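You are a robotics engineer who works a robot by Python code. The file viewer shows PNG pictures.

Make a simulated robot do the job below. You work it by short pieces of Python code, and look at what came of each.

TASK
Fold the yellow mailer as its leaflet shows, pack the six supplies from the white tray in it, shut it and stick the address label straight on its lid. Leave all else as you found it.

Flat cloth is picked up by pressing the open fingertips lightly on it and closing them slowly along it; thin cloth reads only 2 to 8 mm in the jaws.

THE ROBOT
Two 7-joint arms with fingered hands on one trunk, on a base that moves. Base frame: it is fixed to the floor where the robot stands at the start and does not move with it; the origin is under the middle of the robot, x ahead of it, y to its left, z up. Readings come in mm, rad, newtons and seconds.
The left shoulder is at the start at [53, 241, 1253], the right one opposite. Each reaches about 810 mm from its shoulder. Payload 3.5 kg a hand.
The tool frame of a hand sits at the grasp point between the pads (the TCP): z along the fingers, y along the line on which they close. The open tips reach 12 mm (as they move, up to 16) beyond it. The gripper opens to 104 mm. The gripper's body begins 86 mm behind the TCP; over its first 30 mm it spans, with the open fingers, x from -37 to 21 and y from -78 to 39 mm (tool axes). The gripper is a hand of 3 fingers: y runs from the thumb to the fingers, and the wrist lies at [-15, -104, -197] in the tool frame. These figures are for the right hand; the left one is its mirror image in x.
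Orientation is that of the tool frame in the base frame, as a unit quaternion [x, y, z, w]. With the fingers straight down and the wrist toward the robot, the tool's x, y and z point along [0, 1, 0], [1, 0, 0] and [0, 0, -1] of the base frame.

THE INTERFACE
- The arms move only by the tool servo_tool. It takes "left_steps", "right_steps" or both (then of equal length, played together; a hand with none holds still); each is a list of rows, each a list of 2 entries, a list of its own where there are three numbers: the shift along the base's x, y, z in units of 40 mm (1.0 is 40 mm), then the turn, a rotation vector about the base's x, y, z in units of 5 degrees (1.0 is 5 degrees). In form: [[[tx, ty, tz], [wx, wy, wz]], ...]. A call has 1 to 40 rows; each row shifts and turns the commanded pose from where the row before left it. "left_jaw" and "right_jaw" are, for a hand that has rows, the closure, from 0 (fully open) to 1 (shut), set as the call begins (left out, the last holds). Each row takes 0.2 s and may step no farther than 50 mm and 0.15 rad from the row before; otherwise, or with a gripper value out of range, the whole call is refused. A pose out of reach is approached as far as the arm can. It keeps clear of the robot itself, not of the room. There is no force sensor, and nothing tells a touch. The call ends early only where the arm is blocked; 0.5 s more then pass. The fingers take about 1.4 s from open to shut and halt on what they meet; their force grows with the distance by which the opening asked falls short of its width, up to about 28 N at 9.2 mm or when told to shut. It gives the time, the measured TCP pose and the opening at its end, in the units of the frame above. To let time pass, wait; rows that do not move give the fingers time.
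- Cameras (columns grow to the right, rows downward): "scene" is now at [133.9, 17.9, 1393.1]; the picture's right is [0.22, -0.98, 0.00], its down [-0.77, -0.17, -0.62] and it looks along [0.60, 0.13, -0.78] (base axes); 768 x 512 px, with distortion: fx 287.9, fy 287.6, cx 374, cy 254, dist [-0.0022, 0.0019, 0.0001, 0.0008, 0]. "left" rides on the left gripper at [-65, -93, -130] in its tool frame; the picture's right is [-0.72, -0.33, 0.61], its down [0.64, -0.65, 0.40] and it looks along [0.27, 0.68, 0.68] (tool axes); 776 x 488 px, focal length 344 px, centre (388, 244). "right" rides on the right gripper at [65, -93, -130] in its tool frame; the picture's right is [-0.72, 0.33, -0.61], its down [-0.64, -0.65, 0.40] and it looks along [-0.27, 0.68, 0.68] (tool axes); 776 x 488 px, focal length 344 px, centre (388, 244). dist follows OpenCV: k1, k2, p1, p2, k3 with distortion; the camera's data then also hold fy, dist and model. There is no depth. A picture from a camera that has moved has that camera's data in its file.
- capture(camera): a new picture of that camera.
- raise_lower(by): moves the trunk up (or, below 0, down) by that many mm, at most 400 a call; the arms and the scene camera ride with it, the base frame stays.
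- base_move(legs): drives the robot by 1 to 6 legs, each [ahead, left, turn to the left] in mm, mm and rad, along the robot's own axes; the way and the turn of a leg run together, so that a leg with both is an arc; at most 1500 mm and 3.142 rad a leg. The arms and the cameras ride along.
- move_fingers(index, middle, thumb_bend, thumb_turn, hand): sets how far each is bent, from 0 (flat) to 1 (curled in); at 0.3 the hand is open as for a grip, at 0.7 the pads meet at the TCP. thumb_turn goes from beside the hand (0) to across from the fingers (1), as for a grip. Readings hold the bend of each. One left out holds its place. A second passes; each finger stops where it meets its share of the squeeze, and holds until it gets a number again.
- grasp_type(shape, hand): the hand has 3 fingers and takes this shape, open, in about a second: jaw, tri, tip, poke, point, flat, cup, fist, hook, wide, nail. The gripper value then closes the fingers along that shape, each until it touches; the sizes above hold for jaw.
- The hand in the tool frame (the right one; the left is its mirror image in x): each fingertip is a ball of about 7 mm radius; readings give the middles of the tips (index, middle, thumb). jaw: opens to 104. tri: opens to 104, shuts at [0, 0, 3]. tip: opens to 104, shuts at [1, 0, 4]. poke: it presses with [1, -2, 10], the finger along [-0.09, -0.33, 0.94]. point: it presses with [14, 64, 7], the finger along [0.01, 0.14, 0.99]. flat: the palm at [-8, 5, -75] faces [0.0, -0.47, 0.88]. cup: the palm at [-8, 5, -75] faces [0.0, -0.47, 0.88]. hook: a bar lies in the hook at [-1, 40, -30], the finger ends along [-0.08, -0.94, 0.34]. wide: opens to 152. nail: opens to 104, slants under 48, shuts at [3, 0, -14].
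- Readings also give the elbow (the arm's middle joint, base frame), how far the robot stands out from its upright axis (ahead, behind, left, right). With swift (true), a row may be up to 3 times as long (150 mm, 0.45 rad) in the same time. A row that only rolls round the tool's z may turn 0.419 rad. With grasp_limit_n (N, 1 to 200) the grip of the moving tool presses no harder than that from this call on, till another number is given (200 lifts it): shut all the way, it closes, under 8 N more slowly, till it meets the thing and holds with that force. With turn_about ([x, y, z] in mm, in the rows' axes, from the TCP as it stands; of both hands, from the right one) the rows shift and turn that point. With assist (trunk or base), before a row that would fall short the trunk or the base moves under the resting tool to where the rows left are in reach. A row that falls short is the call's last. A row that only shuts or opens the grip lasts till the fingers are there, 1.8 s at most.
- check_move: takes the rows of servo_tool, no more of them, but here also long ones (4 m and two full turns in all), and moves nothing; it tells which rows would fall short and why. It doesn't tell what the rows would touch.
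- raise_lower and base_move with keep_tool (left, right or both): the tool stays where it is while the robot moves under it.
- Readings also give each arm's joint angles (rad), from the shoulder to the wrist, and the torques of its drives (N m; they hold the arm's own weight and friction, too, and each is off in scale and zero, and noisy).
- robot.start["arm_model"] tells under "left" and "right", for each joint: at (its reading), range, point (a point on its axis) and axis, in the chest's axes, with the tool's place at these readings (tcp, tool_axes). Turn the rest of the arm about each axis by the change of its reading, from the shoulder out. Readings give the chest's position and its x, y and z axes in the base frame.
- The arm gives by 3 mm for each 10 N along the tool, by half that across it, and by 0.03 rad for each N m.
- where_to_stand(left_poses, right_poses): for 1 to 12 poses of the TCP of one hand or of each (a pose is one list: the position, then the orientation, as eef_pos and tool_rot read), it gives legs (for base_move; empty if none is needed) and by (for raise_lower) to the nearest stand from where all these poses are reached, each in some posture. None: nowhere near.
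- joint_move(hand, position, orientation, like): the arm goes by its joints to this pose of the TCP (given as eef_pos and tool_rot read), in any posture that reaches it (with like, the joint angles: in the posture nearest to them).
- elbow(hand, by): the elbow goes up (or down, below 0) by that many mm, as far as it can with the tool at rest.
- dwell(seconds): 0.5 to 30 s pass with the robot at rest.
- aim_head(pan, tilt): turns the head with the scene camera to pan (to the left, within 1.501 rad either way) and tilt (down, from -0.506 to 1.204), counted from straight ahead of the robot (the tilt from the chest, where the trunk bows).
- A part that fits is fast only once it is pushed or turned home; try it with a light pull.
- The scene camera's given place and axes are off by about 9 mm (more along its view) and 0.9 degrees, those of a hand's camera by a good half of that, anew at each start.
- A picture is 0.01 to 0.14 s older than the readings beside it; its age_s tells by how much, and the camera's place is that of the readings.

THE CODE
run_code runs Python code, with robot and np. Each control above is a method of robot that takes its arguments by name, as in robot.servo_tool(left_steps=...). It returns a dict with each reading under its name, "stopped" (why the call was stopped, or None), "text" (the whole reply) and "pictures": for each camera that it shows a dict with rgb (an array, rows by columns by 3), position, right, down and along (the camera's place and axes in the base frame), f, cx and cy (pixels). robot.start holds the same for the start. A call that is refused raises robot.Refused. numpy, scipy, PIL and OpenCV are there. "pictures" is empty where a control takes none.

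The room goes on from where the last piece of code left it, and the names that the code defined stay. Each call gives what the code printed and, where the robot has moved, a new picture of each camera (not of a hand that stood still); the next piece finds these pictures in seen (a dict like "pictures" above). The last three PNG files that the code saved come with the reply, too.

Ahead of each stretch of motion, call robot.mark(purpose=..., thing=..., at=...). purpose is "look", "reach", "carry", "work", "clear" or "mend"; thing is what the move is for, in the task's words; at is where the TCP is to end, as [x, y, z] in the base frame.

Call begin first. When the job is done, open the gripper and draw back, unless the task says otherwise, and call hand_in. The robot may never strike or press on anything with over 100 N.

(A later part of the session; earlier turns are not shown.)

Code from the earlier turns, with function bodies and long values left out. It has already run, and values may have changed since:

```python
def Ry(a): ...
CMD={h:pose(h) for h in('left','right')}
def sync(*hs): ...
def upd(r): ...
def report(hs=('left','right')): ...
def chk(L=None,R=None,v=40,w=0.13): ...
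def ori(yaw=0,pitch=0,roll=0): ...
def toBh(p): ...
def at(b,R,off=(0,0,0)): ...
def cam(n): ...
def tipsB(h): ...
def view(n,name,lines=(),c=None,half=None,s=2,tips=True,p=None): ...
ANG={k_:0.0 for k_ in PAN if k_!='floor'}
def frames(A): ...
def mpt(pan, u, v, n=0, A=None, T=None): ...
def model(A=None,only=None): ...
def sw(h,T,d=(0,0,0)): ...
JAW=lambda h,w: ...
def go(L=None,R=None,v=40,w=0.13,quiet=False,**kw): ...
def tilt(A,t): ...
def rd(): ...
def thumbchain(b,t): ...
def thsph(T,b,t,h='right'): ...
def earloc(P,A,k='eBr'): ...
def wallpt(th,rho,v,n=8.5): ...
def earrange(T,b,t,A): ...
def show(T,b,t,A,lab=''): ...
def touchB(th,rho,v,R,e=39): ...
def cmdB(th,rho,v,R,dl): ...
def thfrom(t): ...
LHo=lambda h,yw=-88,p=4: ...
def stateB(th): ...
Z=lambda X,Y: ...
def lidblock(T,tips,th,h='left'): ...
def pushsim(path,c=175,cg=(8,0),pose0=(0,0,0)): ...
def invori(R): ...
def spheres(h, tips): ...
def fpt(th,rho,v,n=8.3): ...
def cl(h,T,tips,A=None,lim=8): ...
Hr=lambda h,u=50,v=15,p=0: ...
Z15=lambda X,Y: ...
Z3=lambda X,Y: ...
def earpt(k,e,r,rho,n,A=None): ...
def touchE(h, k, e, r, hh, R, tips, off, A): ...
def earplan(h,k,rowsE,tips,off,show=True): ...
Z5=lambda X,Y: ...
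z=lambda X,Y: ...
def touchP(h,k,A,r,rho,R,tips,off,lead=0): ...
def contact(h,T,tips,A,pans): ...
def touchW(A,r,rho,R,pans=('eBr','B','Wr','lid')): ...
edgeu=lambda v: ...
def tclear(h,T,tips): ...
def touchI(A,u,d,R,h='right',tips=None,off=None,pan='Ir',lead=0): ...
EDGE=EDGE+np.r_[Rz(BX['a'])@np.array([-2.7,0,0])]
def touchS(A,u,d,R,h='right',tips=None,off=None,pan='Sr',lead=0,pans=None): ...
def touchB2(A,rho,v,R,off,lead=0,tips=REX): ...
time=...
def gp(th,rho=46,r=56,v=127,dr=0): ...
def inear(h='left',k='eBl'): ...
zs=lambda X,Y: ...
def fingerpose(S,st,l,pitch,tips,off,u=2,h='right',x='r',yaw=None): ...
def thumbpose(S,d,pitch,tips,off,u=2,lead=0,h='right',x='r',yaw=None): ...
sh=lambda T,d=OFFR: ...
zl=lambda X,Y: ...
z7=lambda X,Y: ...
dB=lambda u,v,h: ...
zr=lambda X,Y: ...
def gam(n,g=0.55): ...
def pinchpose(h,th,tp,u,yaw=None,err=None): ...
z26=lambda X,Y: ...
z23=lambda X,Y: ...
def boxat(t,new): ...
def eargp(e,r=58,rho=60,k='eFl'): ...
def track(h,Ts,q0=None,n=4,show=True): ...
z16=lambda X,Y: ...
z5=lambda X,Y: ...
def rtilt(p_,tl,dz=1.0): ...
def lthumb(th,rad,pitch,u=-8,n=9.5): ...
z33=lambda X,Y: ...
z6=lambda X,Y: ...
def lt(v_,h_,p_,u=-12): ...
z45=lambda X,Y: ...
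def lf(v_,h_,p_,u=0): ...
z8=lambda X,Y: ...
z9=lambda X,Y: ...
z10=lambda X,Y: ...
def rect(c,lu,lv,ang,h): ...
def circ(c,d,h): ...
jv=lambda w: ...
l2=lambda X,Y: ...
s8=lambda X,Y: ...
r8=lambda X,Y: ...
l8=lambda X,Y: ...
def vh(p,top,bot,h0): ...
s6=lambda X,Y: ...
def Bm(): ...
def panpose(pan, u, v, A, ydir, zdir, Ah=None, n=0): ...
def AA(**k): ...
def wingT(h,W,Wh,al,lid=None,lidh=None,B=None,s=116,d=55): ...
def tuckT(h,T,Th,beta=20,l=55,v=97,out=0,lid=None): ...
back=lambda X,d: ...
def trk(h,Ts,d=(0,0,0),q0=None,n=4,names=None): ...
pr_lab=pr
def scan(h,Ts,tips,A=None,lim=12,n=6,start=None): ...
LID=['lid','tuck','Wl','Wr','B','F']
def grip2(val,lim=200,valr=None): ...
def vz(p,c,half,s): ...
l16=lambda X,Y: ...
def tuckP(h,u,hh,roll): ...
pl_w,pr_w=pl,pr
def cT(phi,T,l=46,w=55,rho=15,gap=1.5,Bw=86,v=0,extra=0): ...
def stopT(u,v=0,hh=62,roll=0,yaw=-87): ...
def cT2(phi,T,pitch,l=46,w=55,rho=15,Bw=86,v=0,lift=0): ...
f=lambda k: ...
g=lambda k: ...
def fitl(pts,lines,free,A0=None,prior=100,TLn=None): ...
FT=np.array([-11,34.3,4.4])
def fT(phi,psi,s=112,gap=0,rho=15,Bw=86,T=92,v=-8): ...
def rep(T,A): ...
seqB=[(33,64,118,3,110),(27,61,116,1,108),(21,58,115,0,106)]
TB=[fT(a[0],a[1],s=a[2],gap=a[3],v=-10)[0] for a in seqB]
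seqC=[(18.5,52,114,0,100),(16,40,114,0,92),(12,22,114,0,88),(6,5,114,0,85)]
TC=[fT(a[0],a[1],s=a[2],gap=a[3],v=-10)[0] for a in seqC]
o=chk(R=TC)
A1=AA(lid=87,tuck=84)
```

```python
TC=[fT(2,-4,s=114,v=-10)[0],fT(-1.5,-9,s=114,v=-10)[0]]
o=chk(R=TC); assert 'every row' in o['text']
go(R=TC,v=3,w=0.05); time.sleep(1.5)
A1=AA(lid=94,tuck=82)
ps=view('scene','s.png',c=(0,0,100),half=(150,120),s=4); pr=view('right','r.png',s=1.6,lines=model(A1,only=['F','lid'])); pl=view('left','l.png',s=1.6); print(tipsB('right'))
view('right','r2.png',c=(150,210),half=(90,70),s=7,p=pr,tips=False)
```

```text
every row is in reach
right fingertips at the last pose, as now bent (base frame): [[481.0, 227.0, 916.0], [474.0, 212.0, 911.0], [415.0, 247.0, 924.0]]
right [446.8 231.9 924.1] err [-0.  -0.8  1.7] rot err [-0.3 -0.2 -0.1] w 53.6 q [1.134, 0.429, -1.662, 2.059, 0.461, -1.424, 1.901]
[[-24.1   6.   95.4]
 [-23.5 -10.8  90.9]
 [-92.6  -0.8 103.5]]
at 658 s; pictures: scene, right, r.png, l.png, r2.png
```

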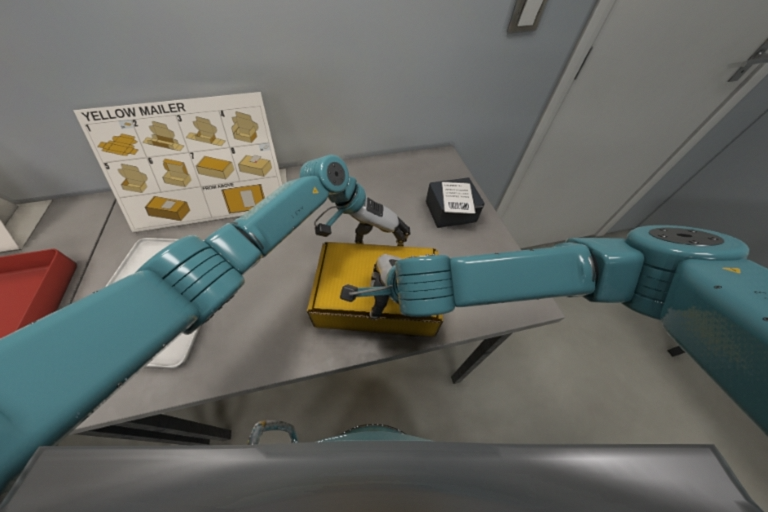

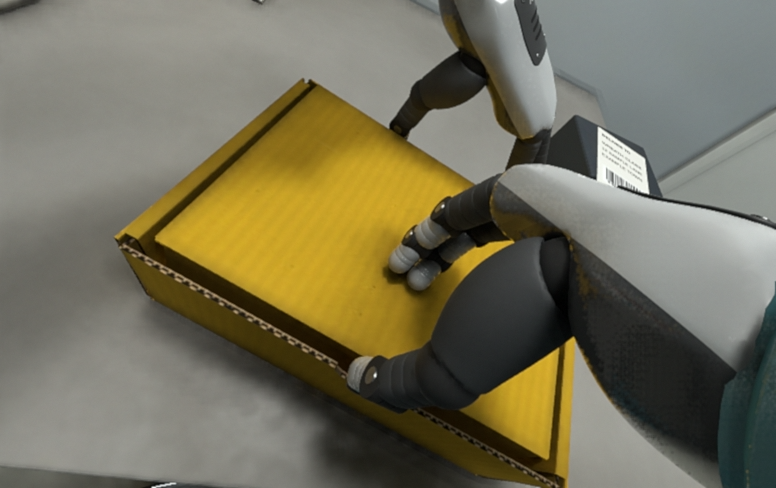

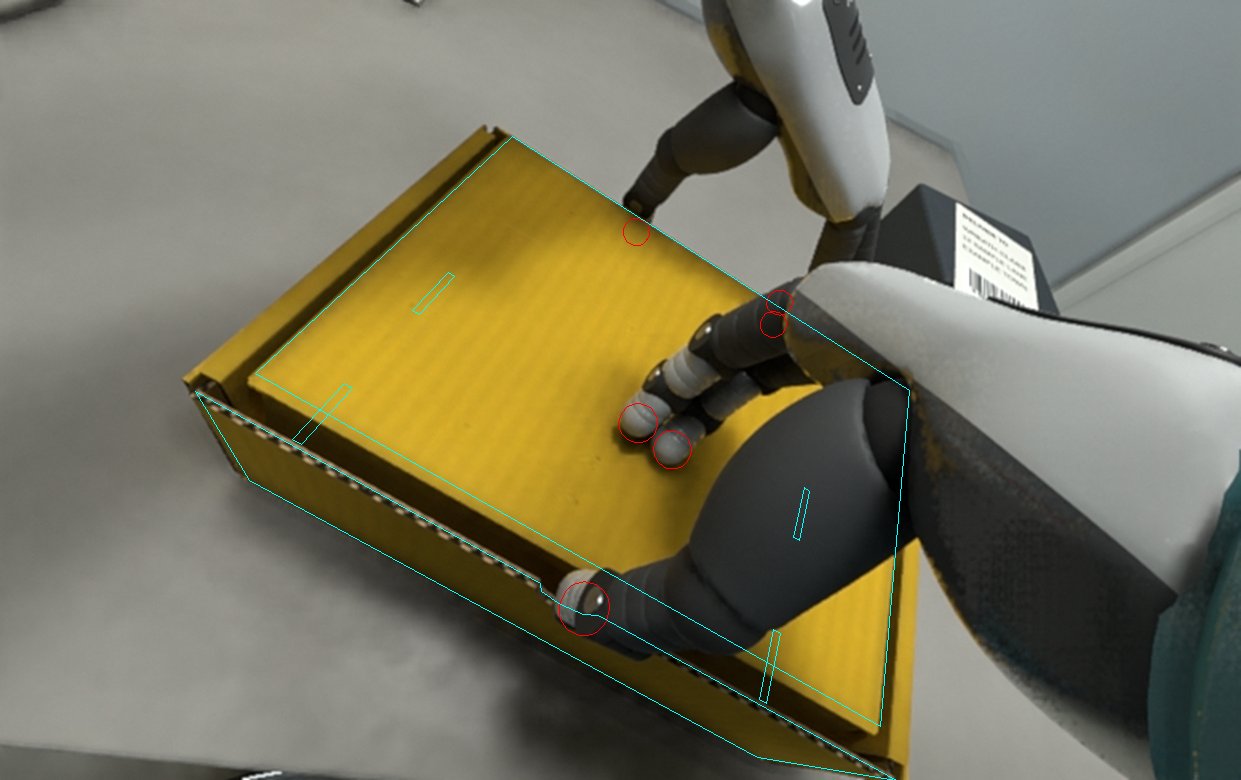

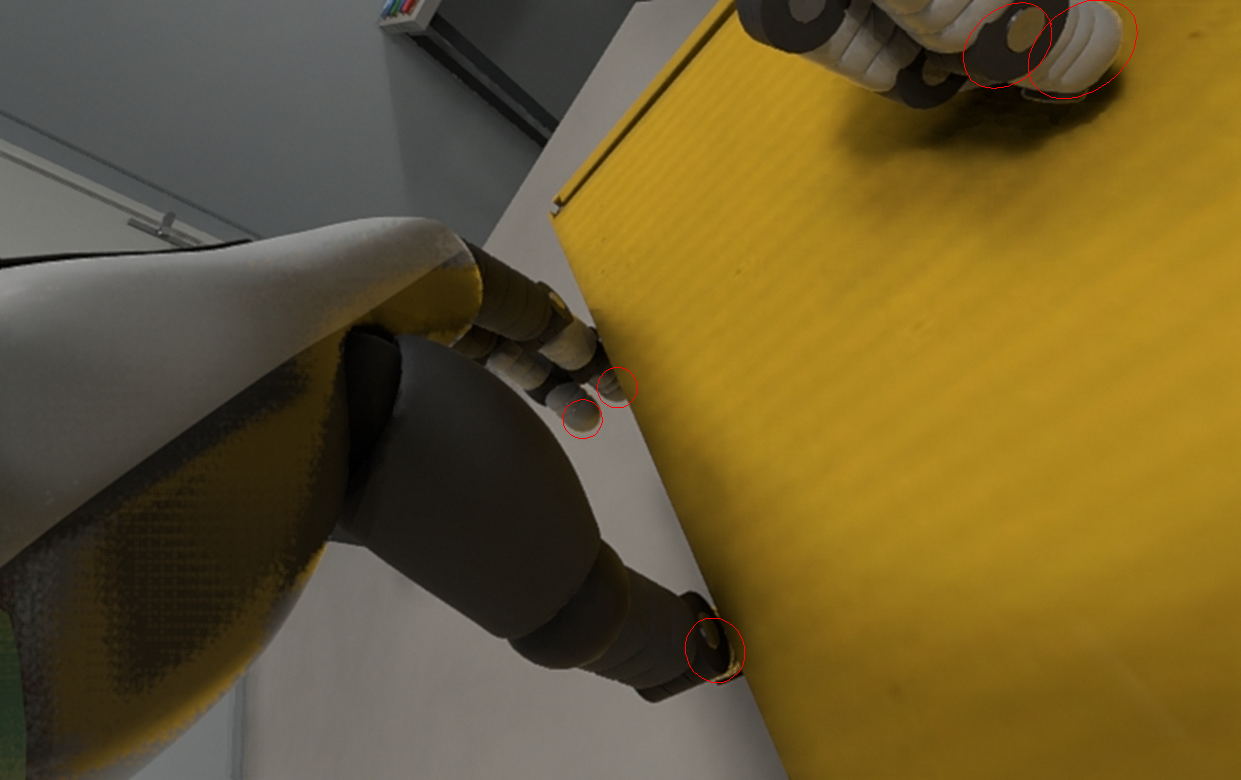

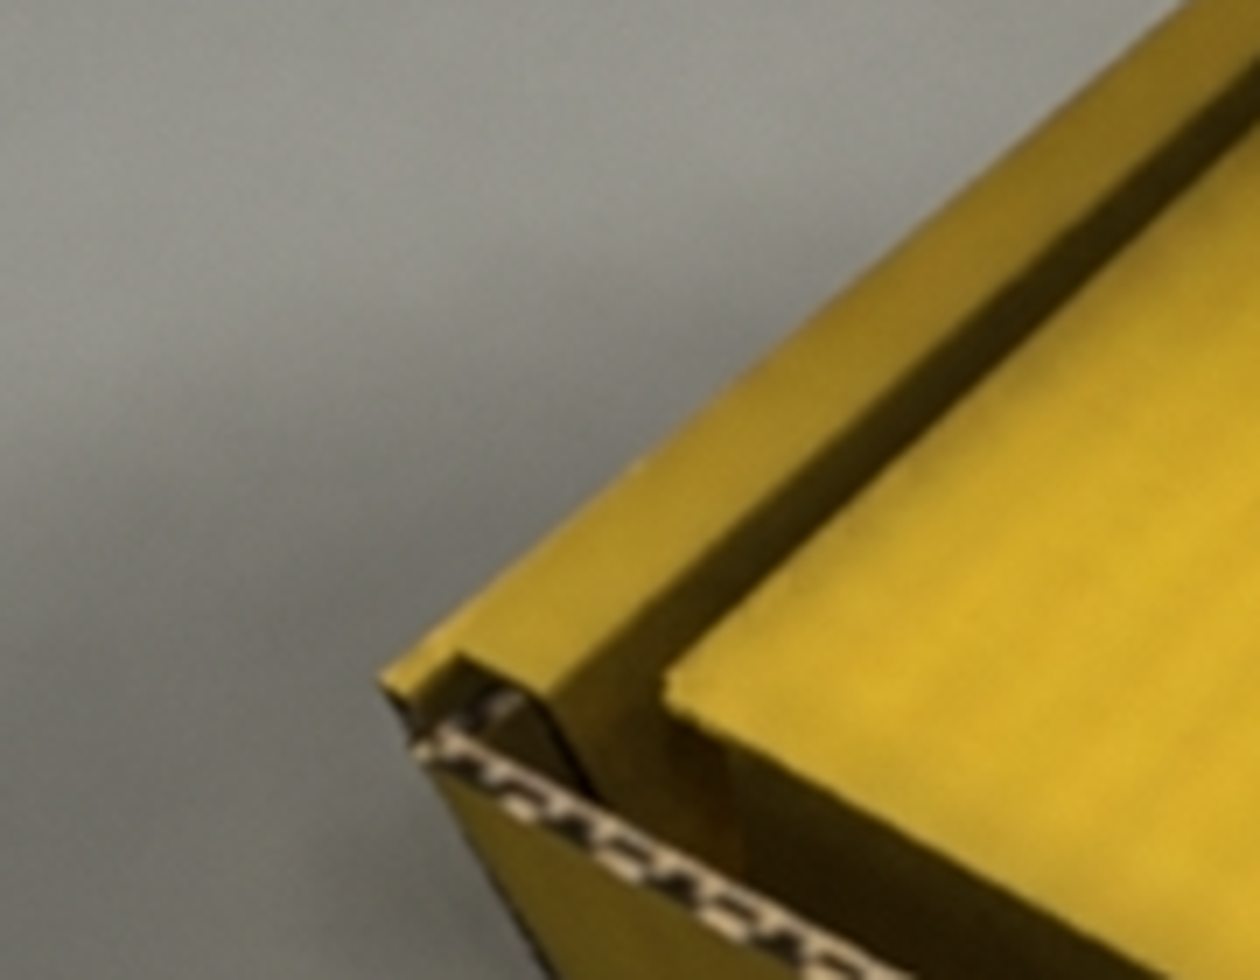

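```python
ANG['lid']=94.5; ANG['tuck']=82
sync('left','right'); report()
ps0=view('scene','a.png',tips=False,c=(384,256),half=(384,256),s=2)
pr0=view('right','b.png',tips=False,s=2)
pl0=view('left','c.png',tips=False,s=2)
print(tipsB('right'),tipsB('left'))
```

```text
left [595.8 171.6 888.8] err [0. 0. 0.] rot err [0. 0. 0.] w 75.3 q [0.983, 0.012, -0.84, 0.817, -1.95, 1.164, 1.948]
right [446.8 231.9 924.1] err [0. 0. 0.] rot err [0. 0. 0.] w 53.6 q [1.134, 0.429, -1.662, 2.059, 0.461, -1.424, 1.901]
[[-24.1   6.   95.4]
 [-23.5 -10.8  90.9]
 [-92.6  -0.8 103.5]] [[100.4 -45.1  63. ]
 [117.9 -44.3  64.2]
 [102.8  45.3  64.2]]
at 658 s; pictures: a.png, b.png, c.png
```

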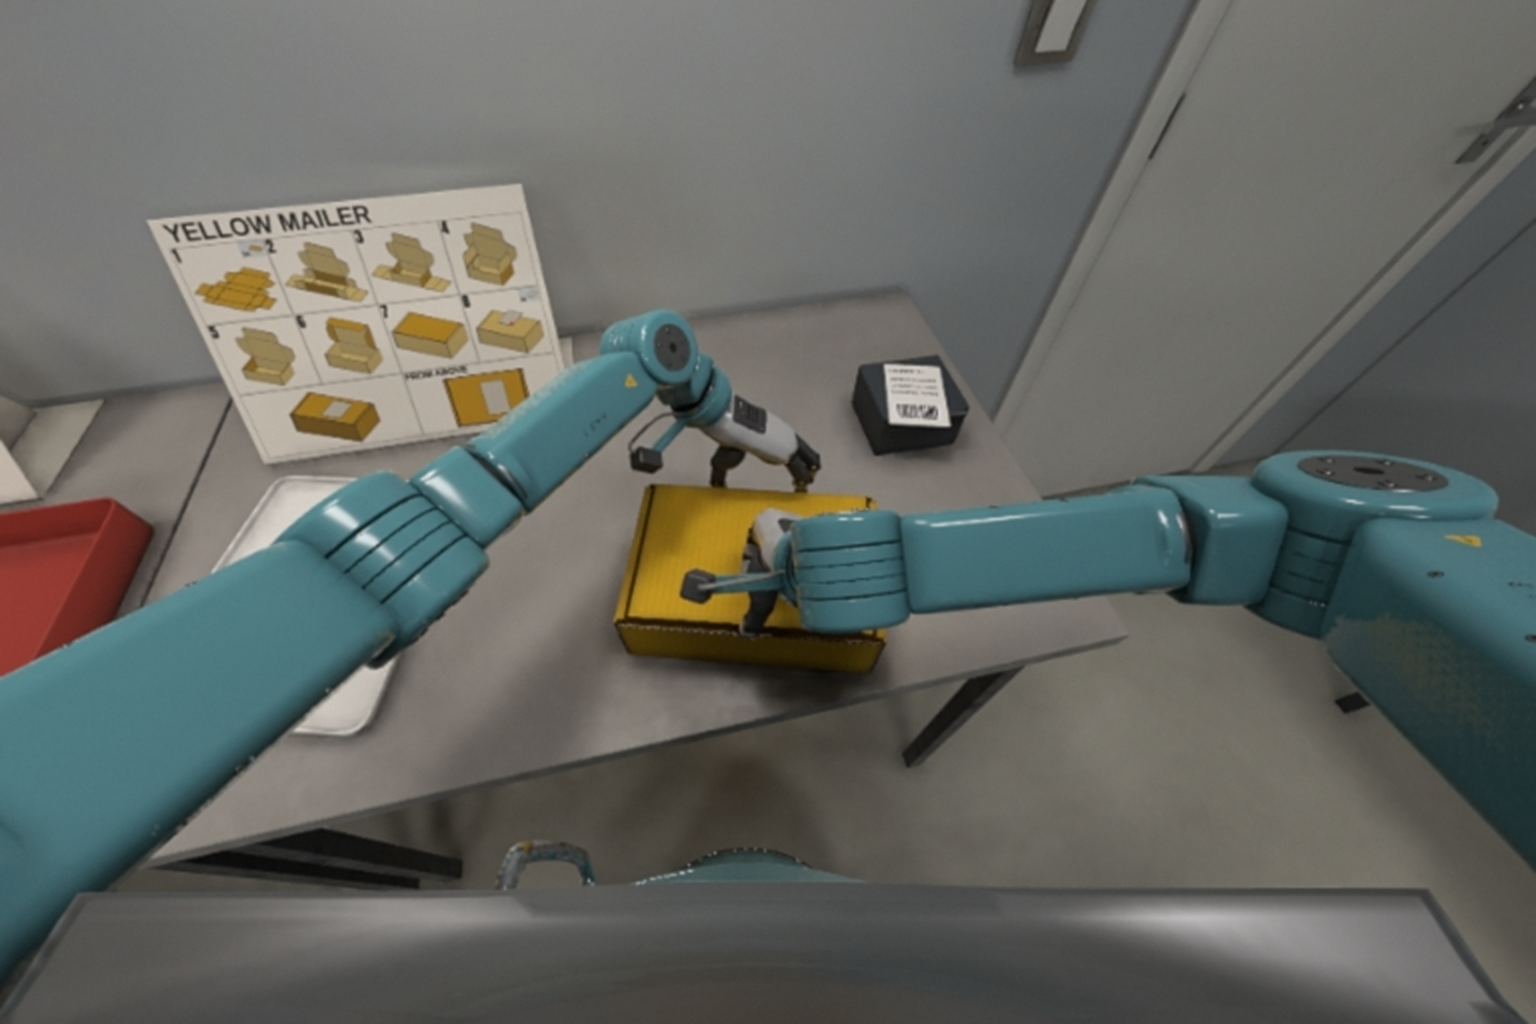

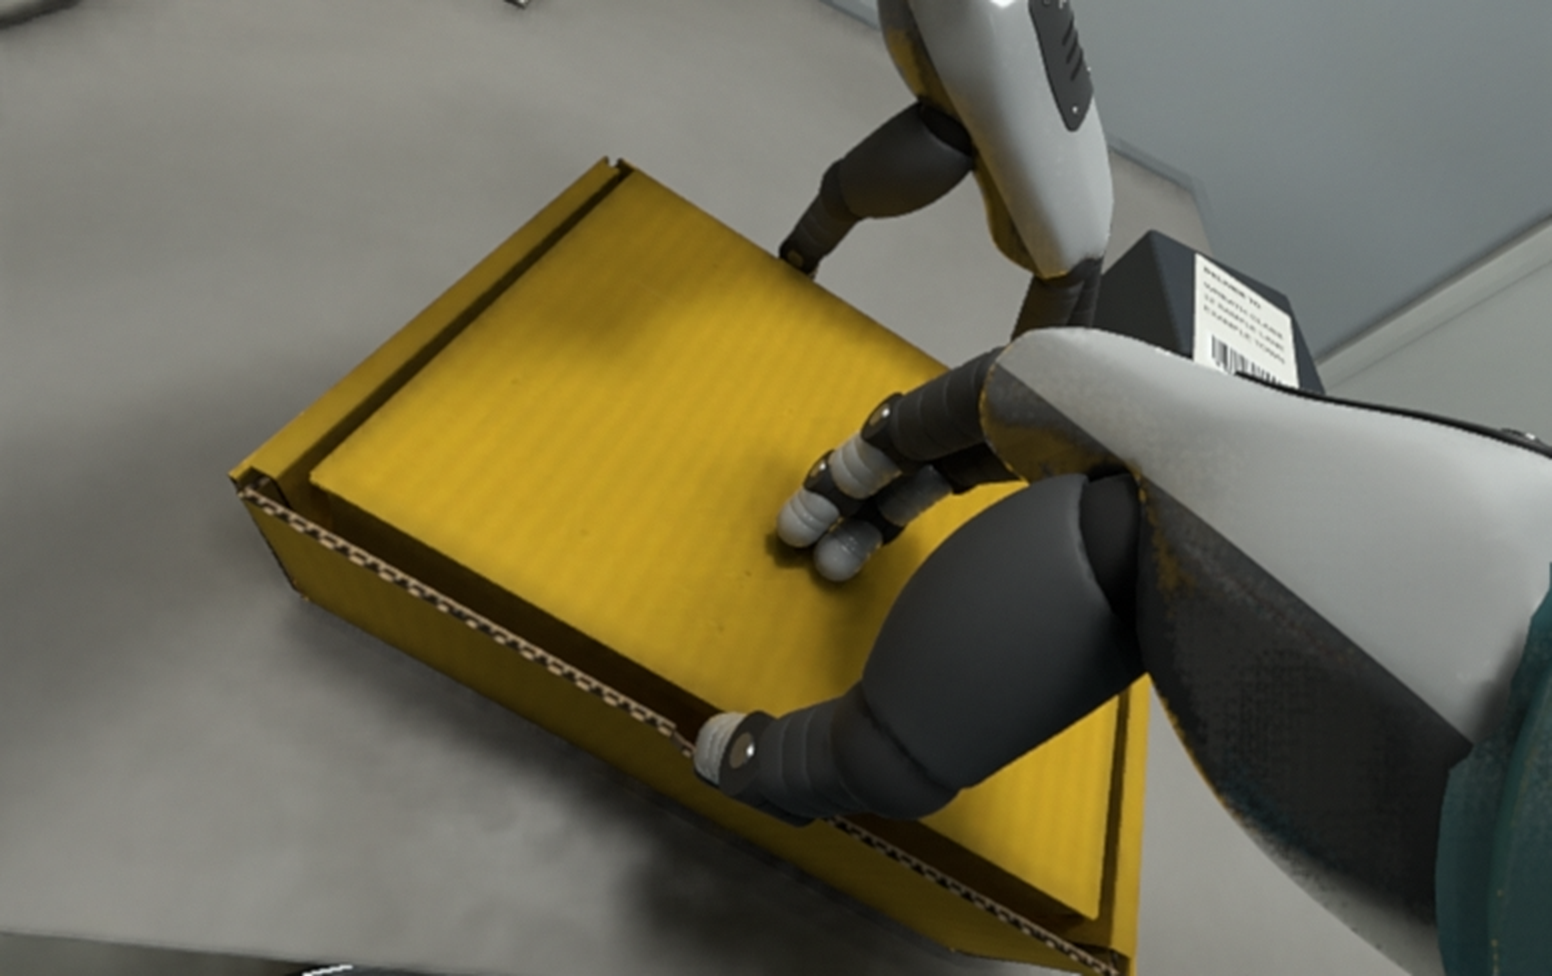

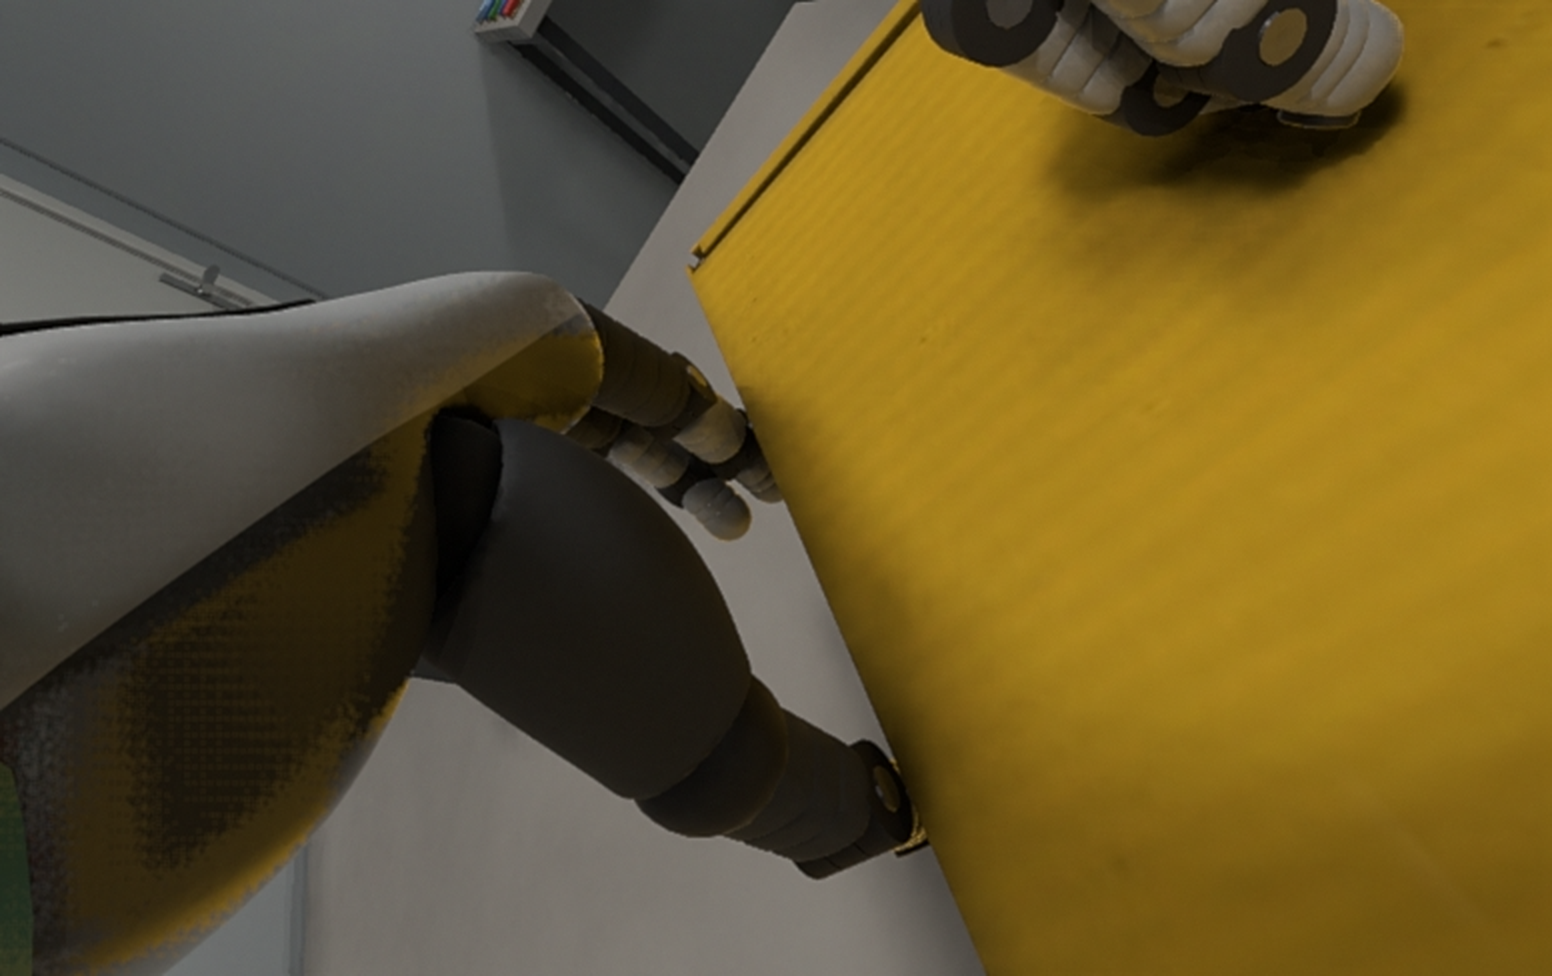

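```python
robot.mark(purpose='work',thing='mailer lid',at=list(map(float,CMD['right'][0])))
upd(robot.dwell(seconds=6))
T0=CMD['right']; T1=sh(T0,np.array([0,0,9.]))
robot.mark(purpose='clear',thing='mailer lid',at=list(map(float,T1[0])))
go(R=[T1],v=3)
time.sleep(0.8)
pr1=view('right','b.png',tips=False,s=2)
pl1=view('left','c.png',tips=False,s=2)
print(tipsB('right'))
```

```text
right [446.4 232.9 930.1] err [-0.4  1.  -3. ] rot err [0.1 0.1 0. ] w 54.1 q [1.143, 0.431, -1.649, 2.075, 0.476, -1.44, 1.899]
[[-24.9   6.8 101.3]
 [-24.9 -10.8  98.8]
 [-93.4  -0.1 109.6]]
at 665 s; pictures: scene, right, b.png, c.png
```

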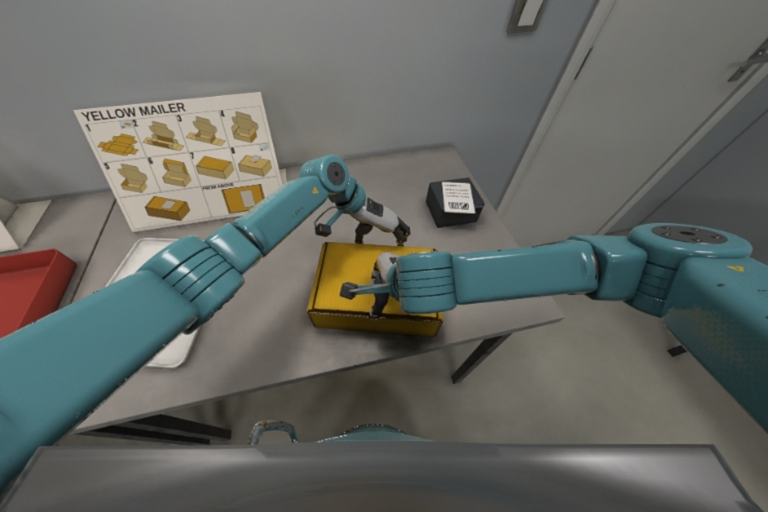

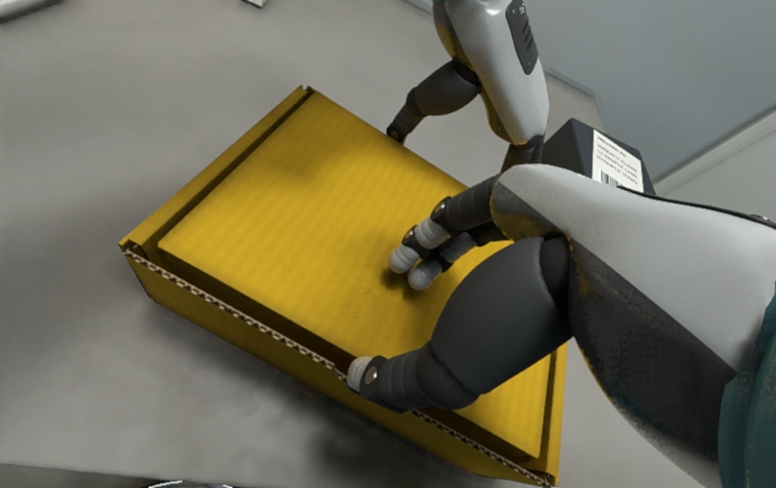

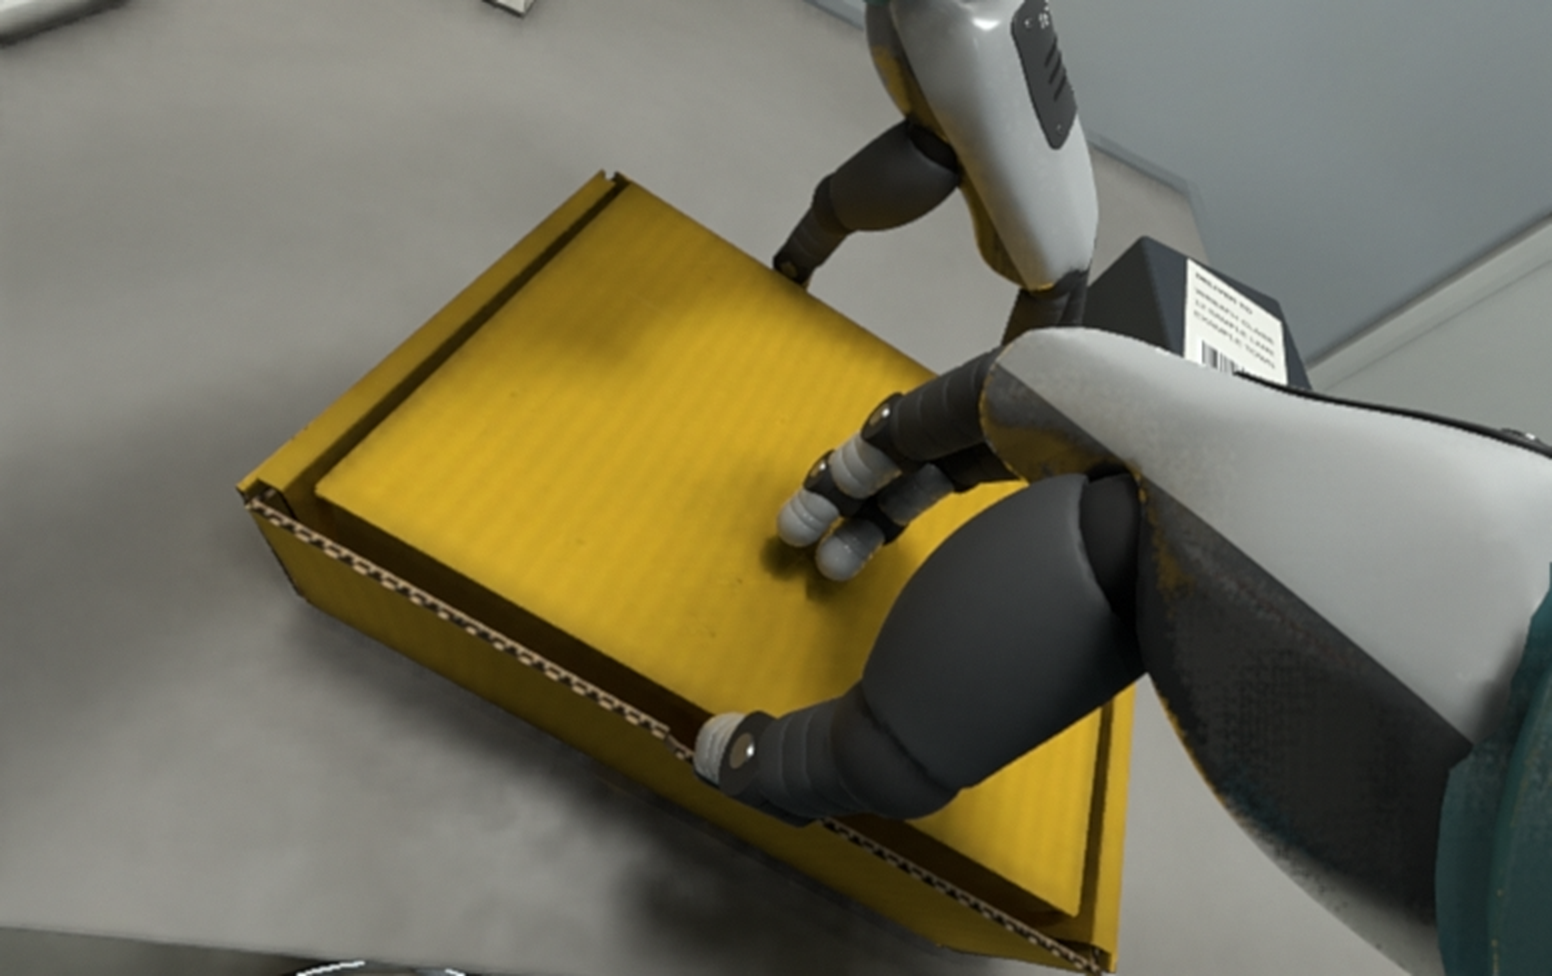

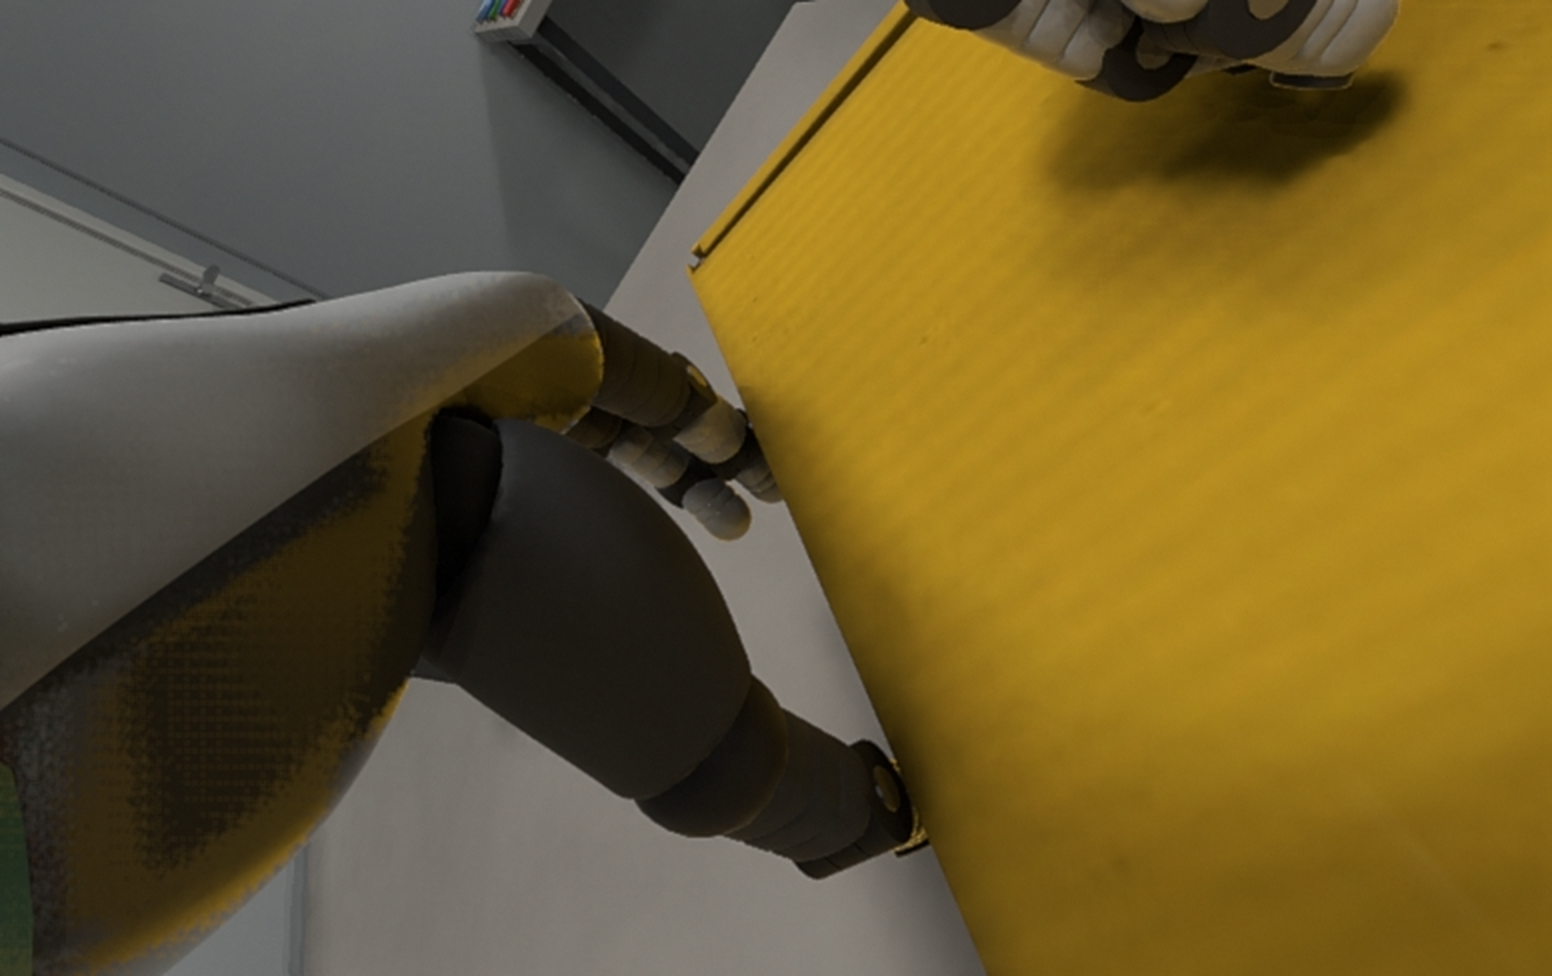

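```python
from PIL import Image
def avgcam(n,k=6):
    ps=[cam(n) for _ in range(k)]; p=dict(ps[0]); p['rgb']=np.mean([q['rgb'].astype(float) for q in ps],0).astype(np.uint8); return p
psL=avgcam('scene')
view('scene','a.png',p=psL,tips=False,c=(455,200),half=(45,35),s=14)
view('scene','b.png',p=psL,tips=False,c=(235,175),half=(60,45),s=12)
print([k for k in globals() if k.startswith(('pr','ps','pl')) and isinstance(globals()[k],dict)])
view('right','c.png',p=pr_lab,tips=False,s=2)
```

```text
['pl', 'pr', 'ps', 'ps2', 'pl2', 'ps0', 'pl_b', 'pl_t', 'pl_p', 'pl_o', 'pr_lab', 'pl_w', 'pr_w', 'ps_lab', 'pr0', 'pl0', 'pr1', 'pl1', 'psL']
at 665 s; pictures: a.png, b.png, c.png
```

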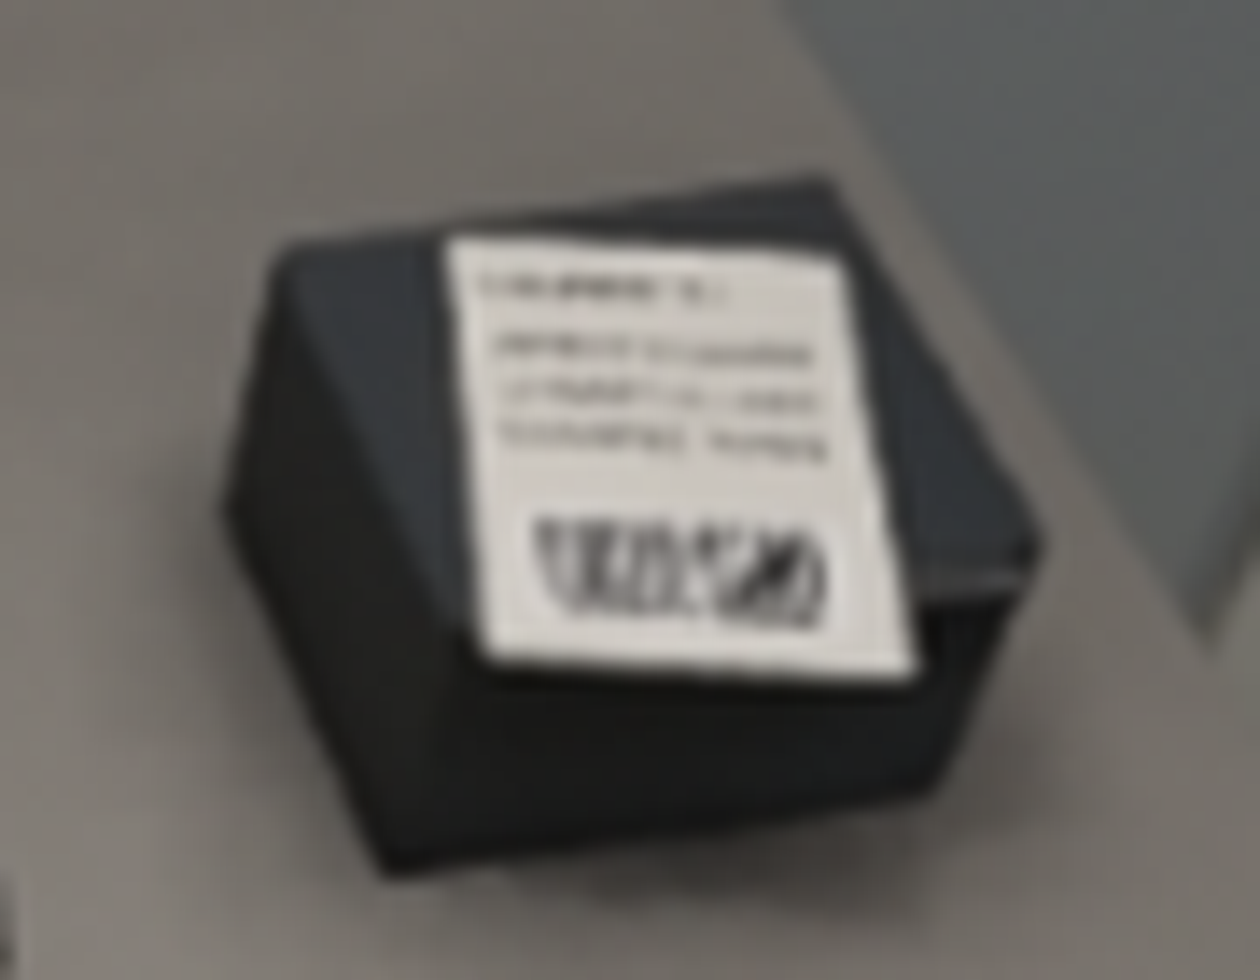

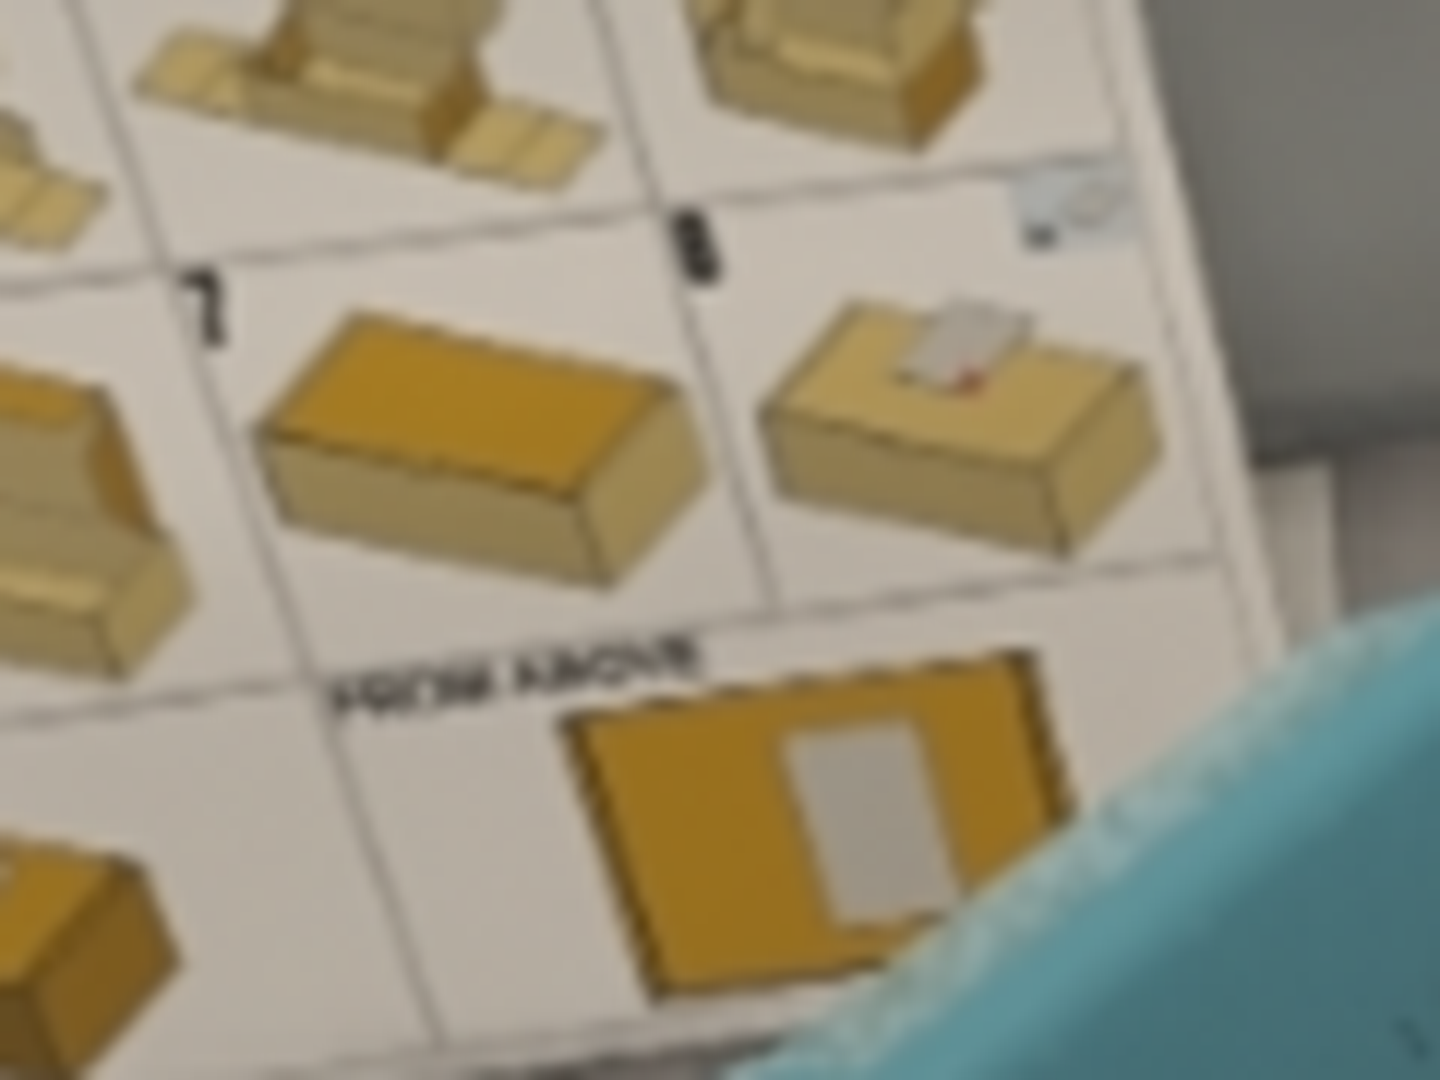

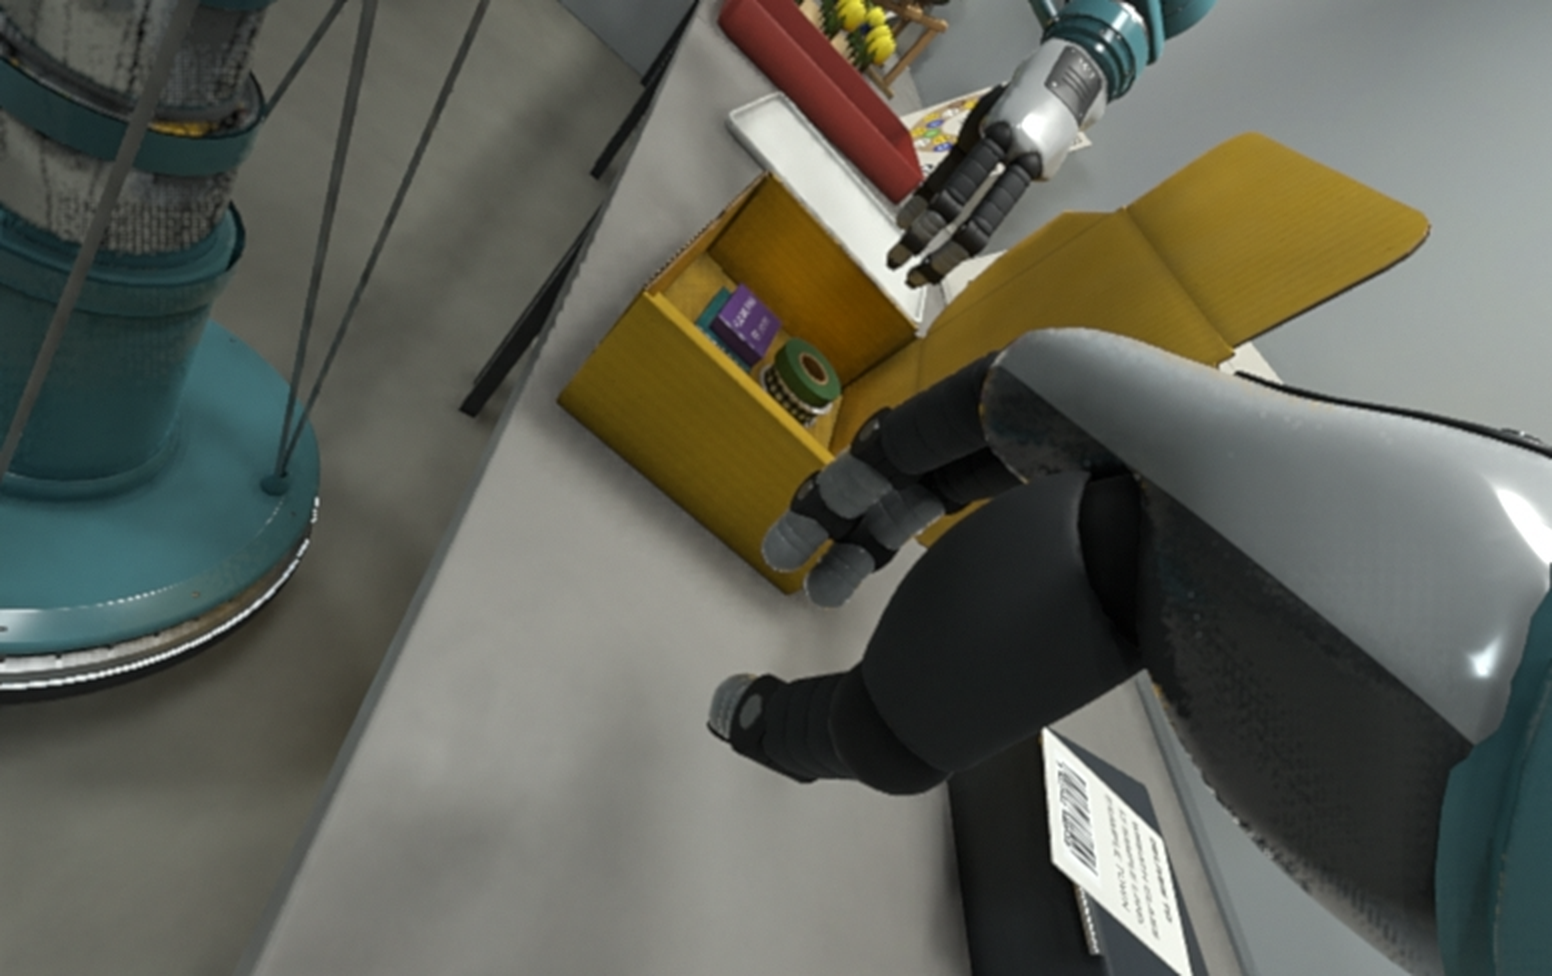

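```python
view('right','a.png',p=pr_lab,tips=False,c=(555,425),half=(70,63),s=8)
view('right','b.png',p=pr1,tips=False,c=(610,160),half=(60,50),s=10)
view('right','c.png',p=pr_w,tips=False,s=2)
print(toBh(pr_lab['position']),toBh(pr1['position']),toBh(pr_w['position']),toBh(psL['position']))
print(toBh(EDGE))
```

```text
[ -61.99 -423.94  248.67] [-135.52   35.92  265.63] [-104.21 -190.55  261.13] [-313.22  -16.57  602.58]
[[-260.19  369.3     0.  ]
 [ -61.3  -292.05    0.  ]]
at 665 s; pictures: a.png, b.png, c.png
```

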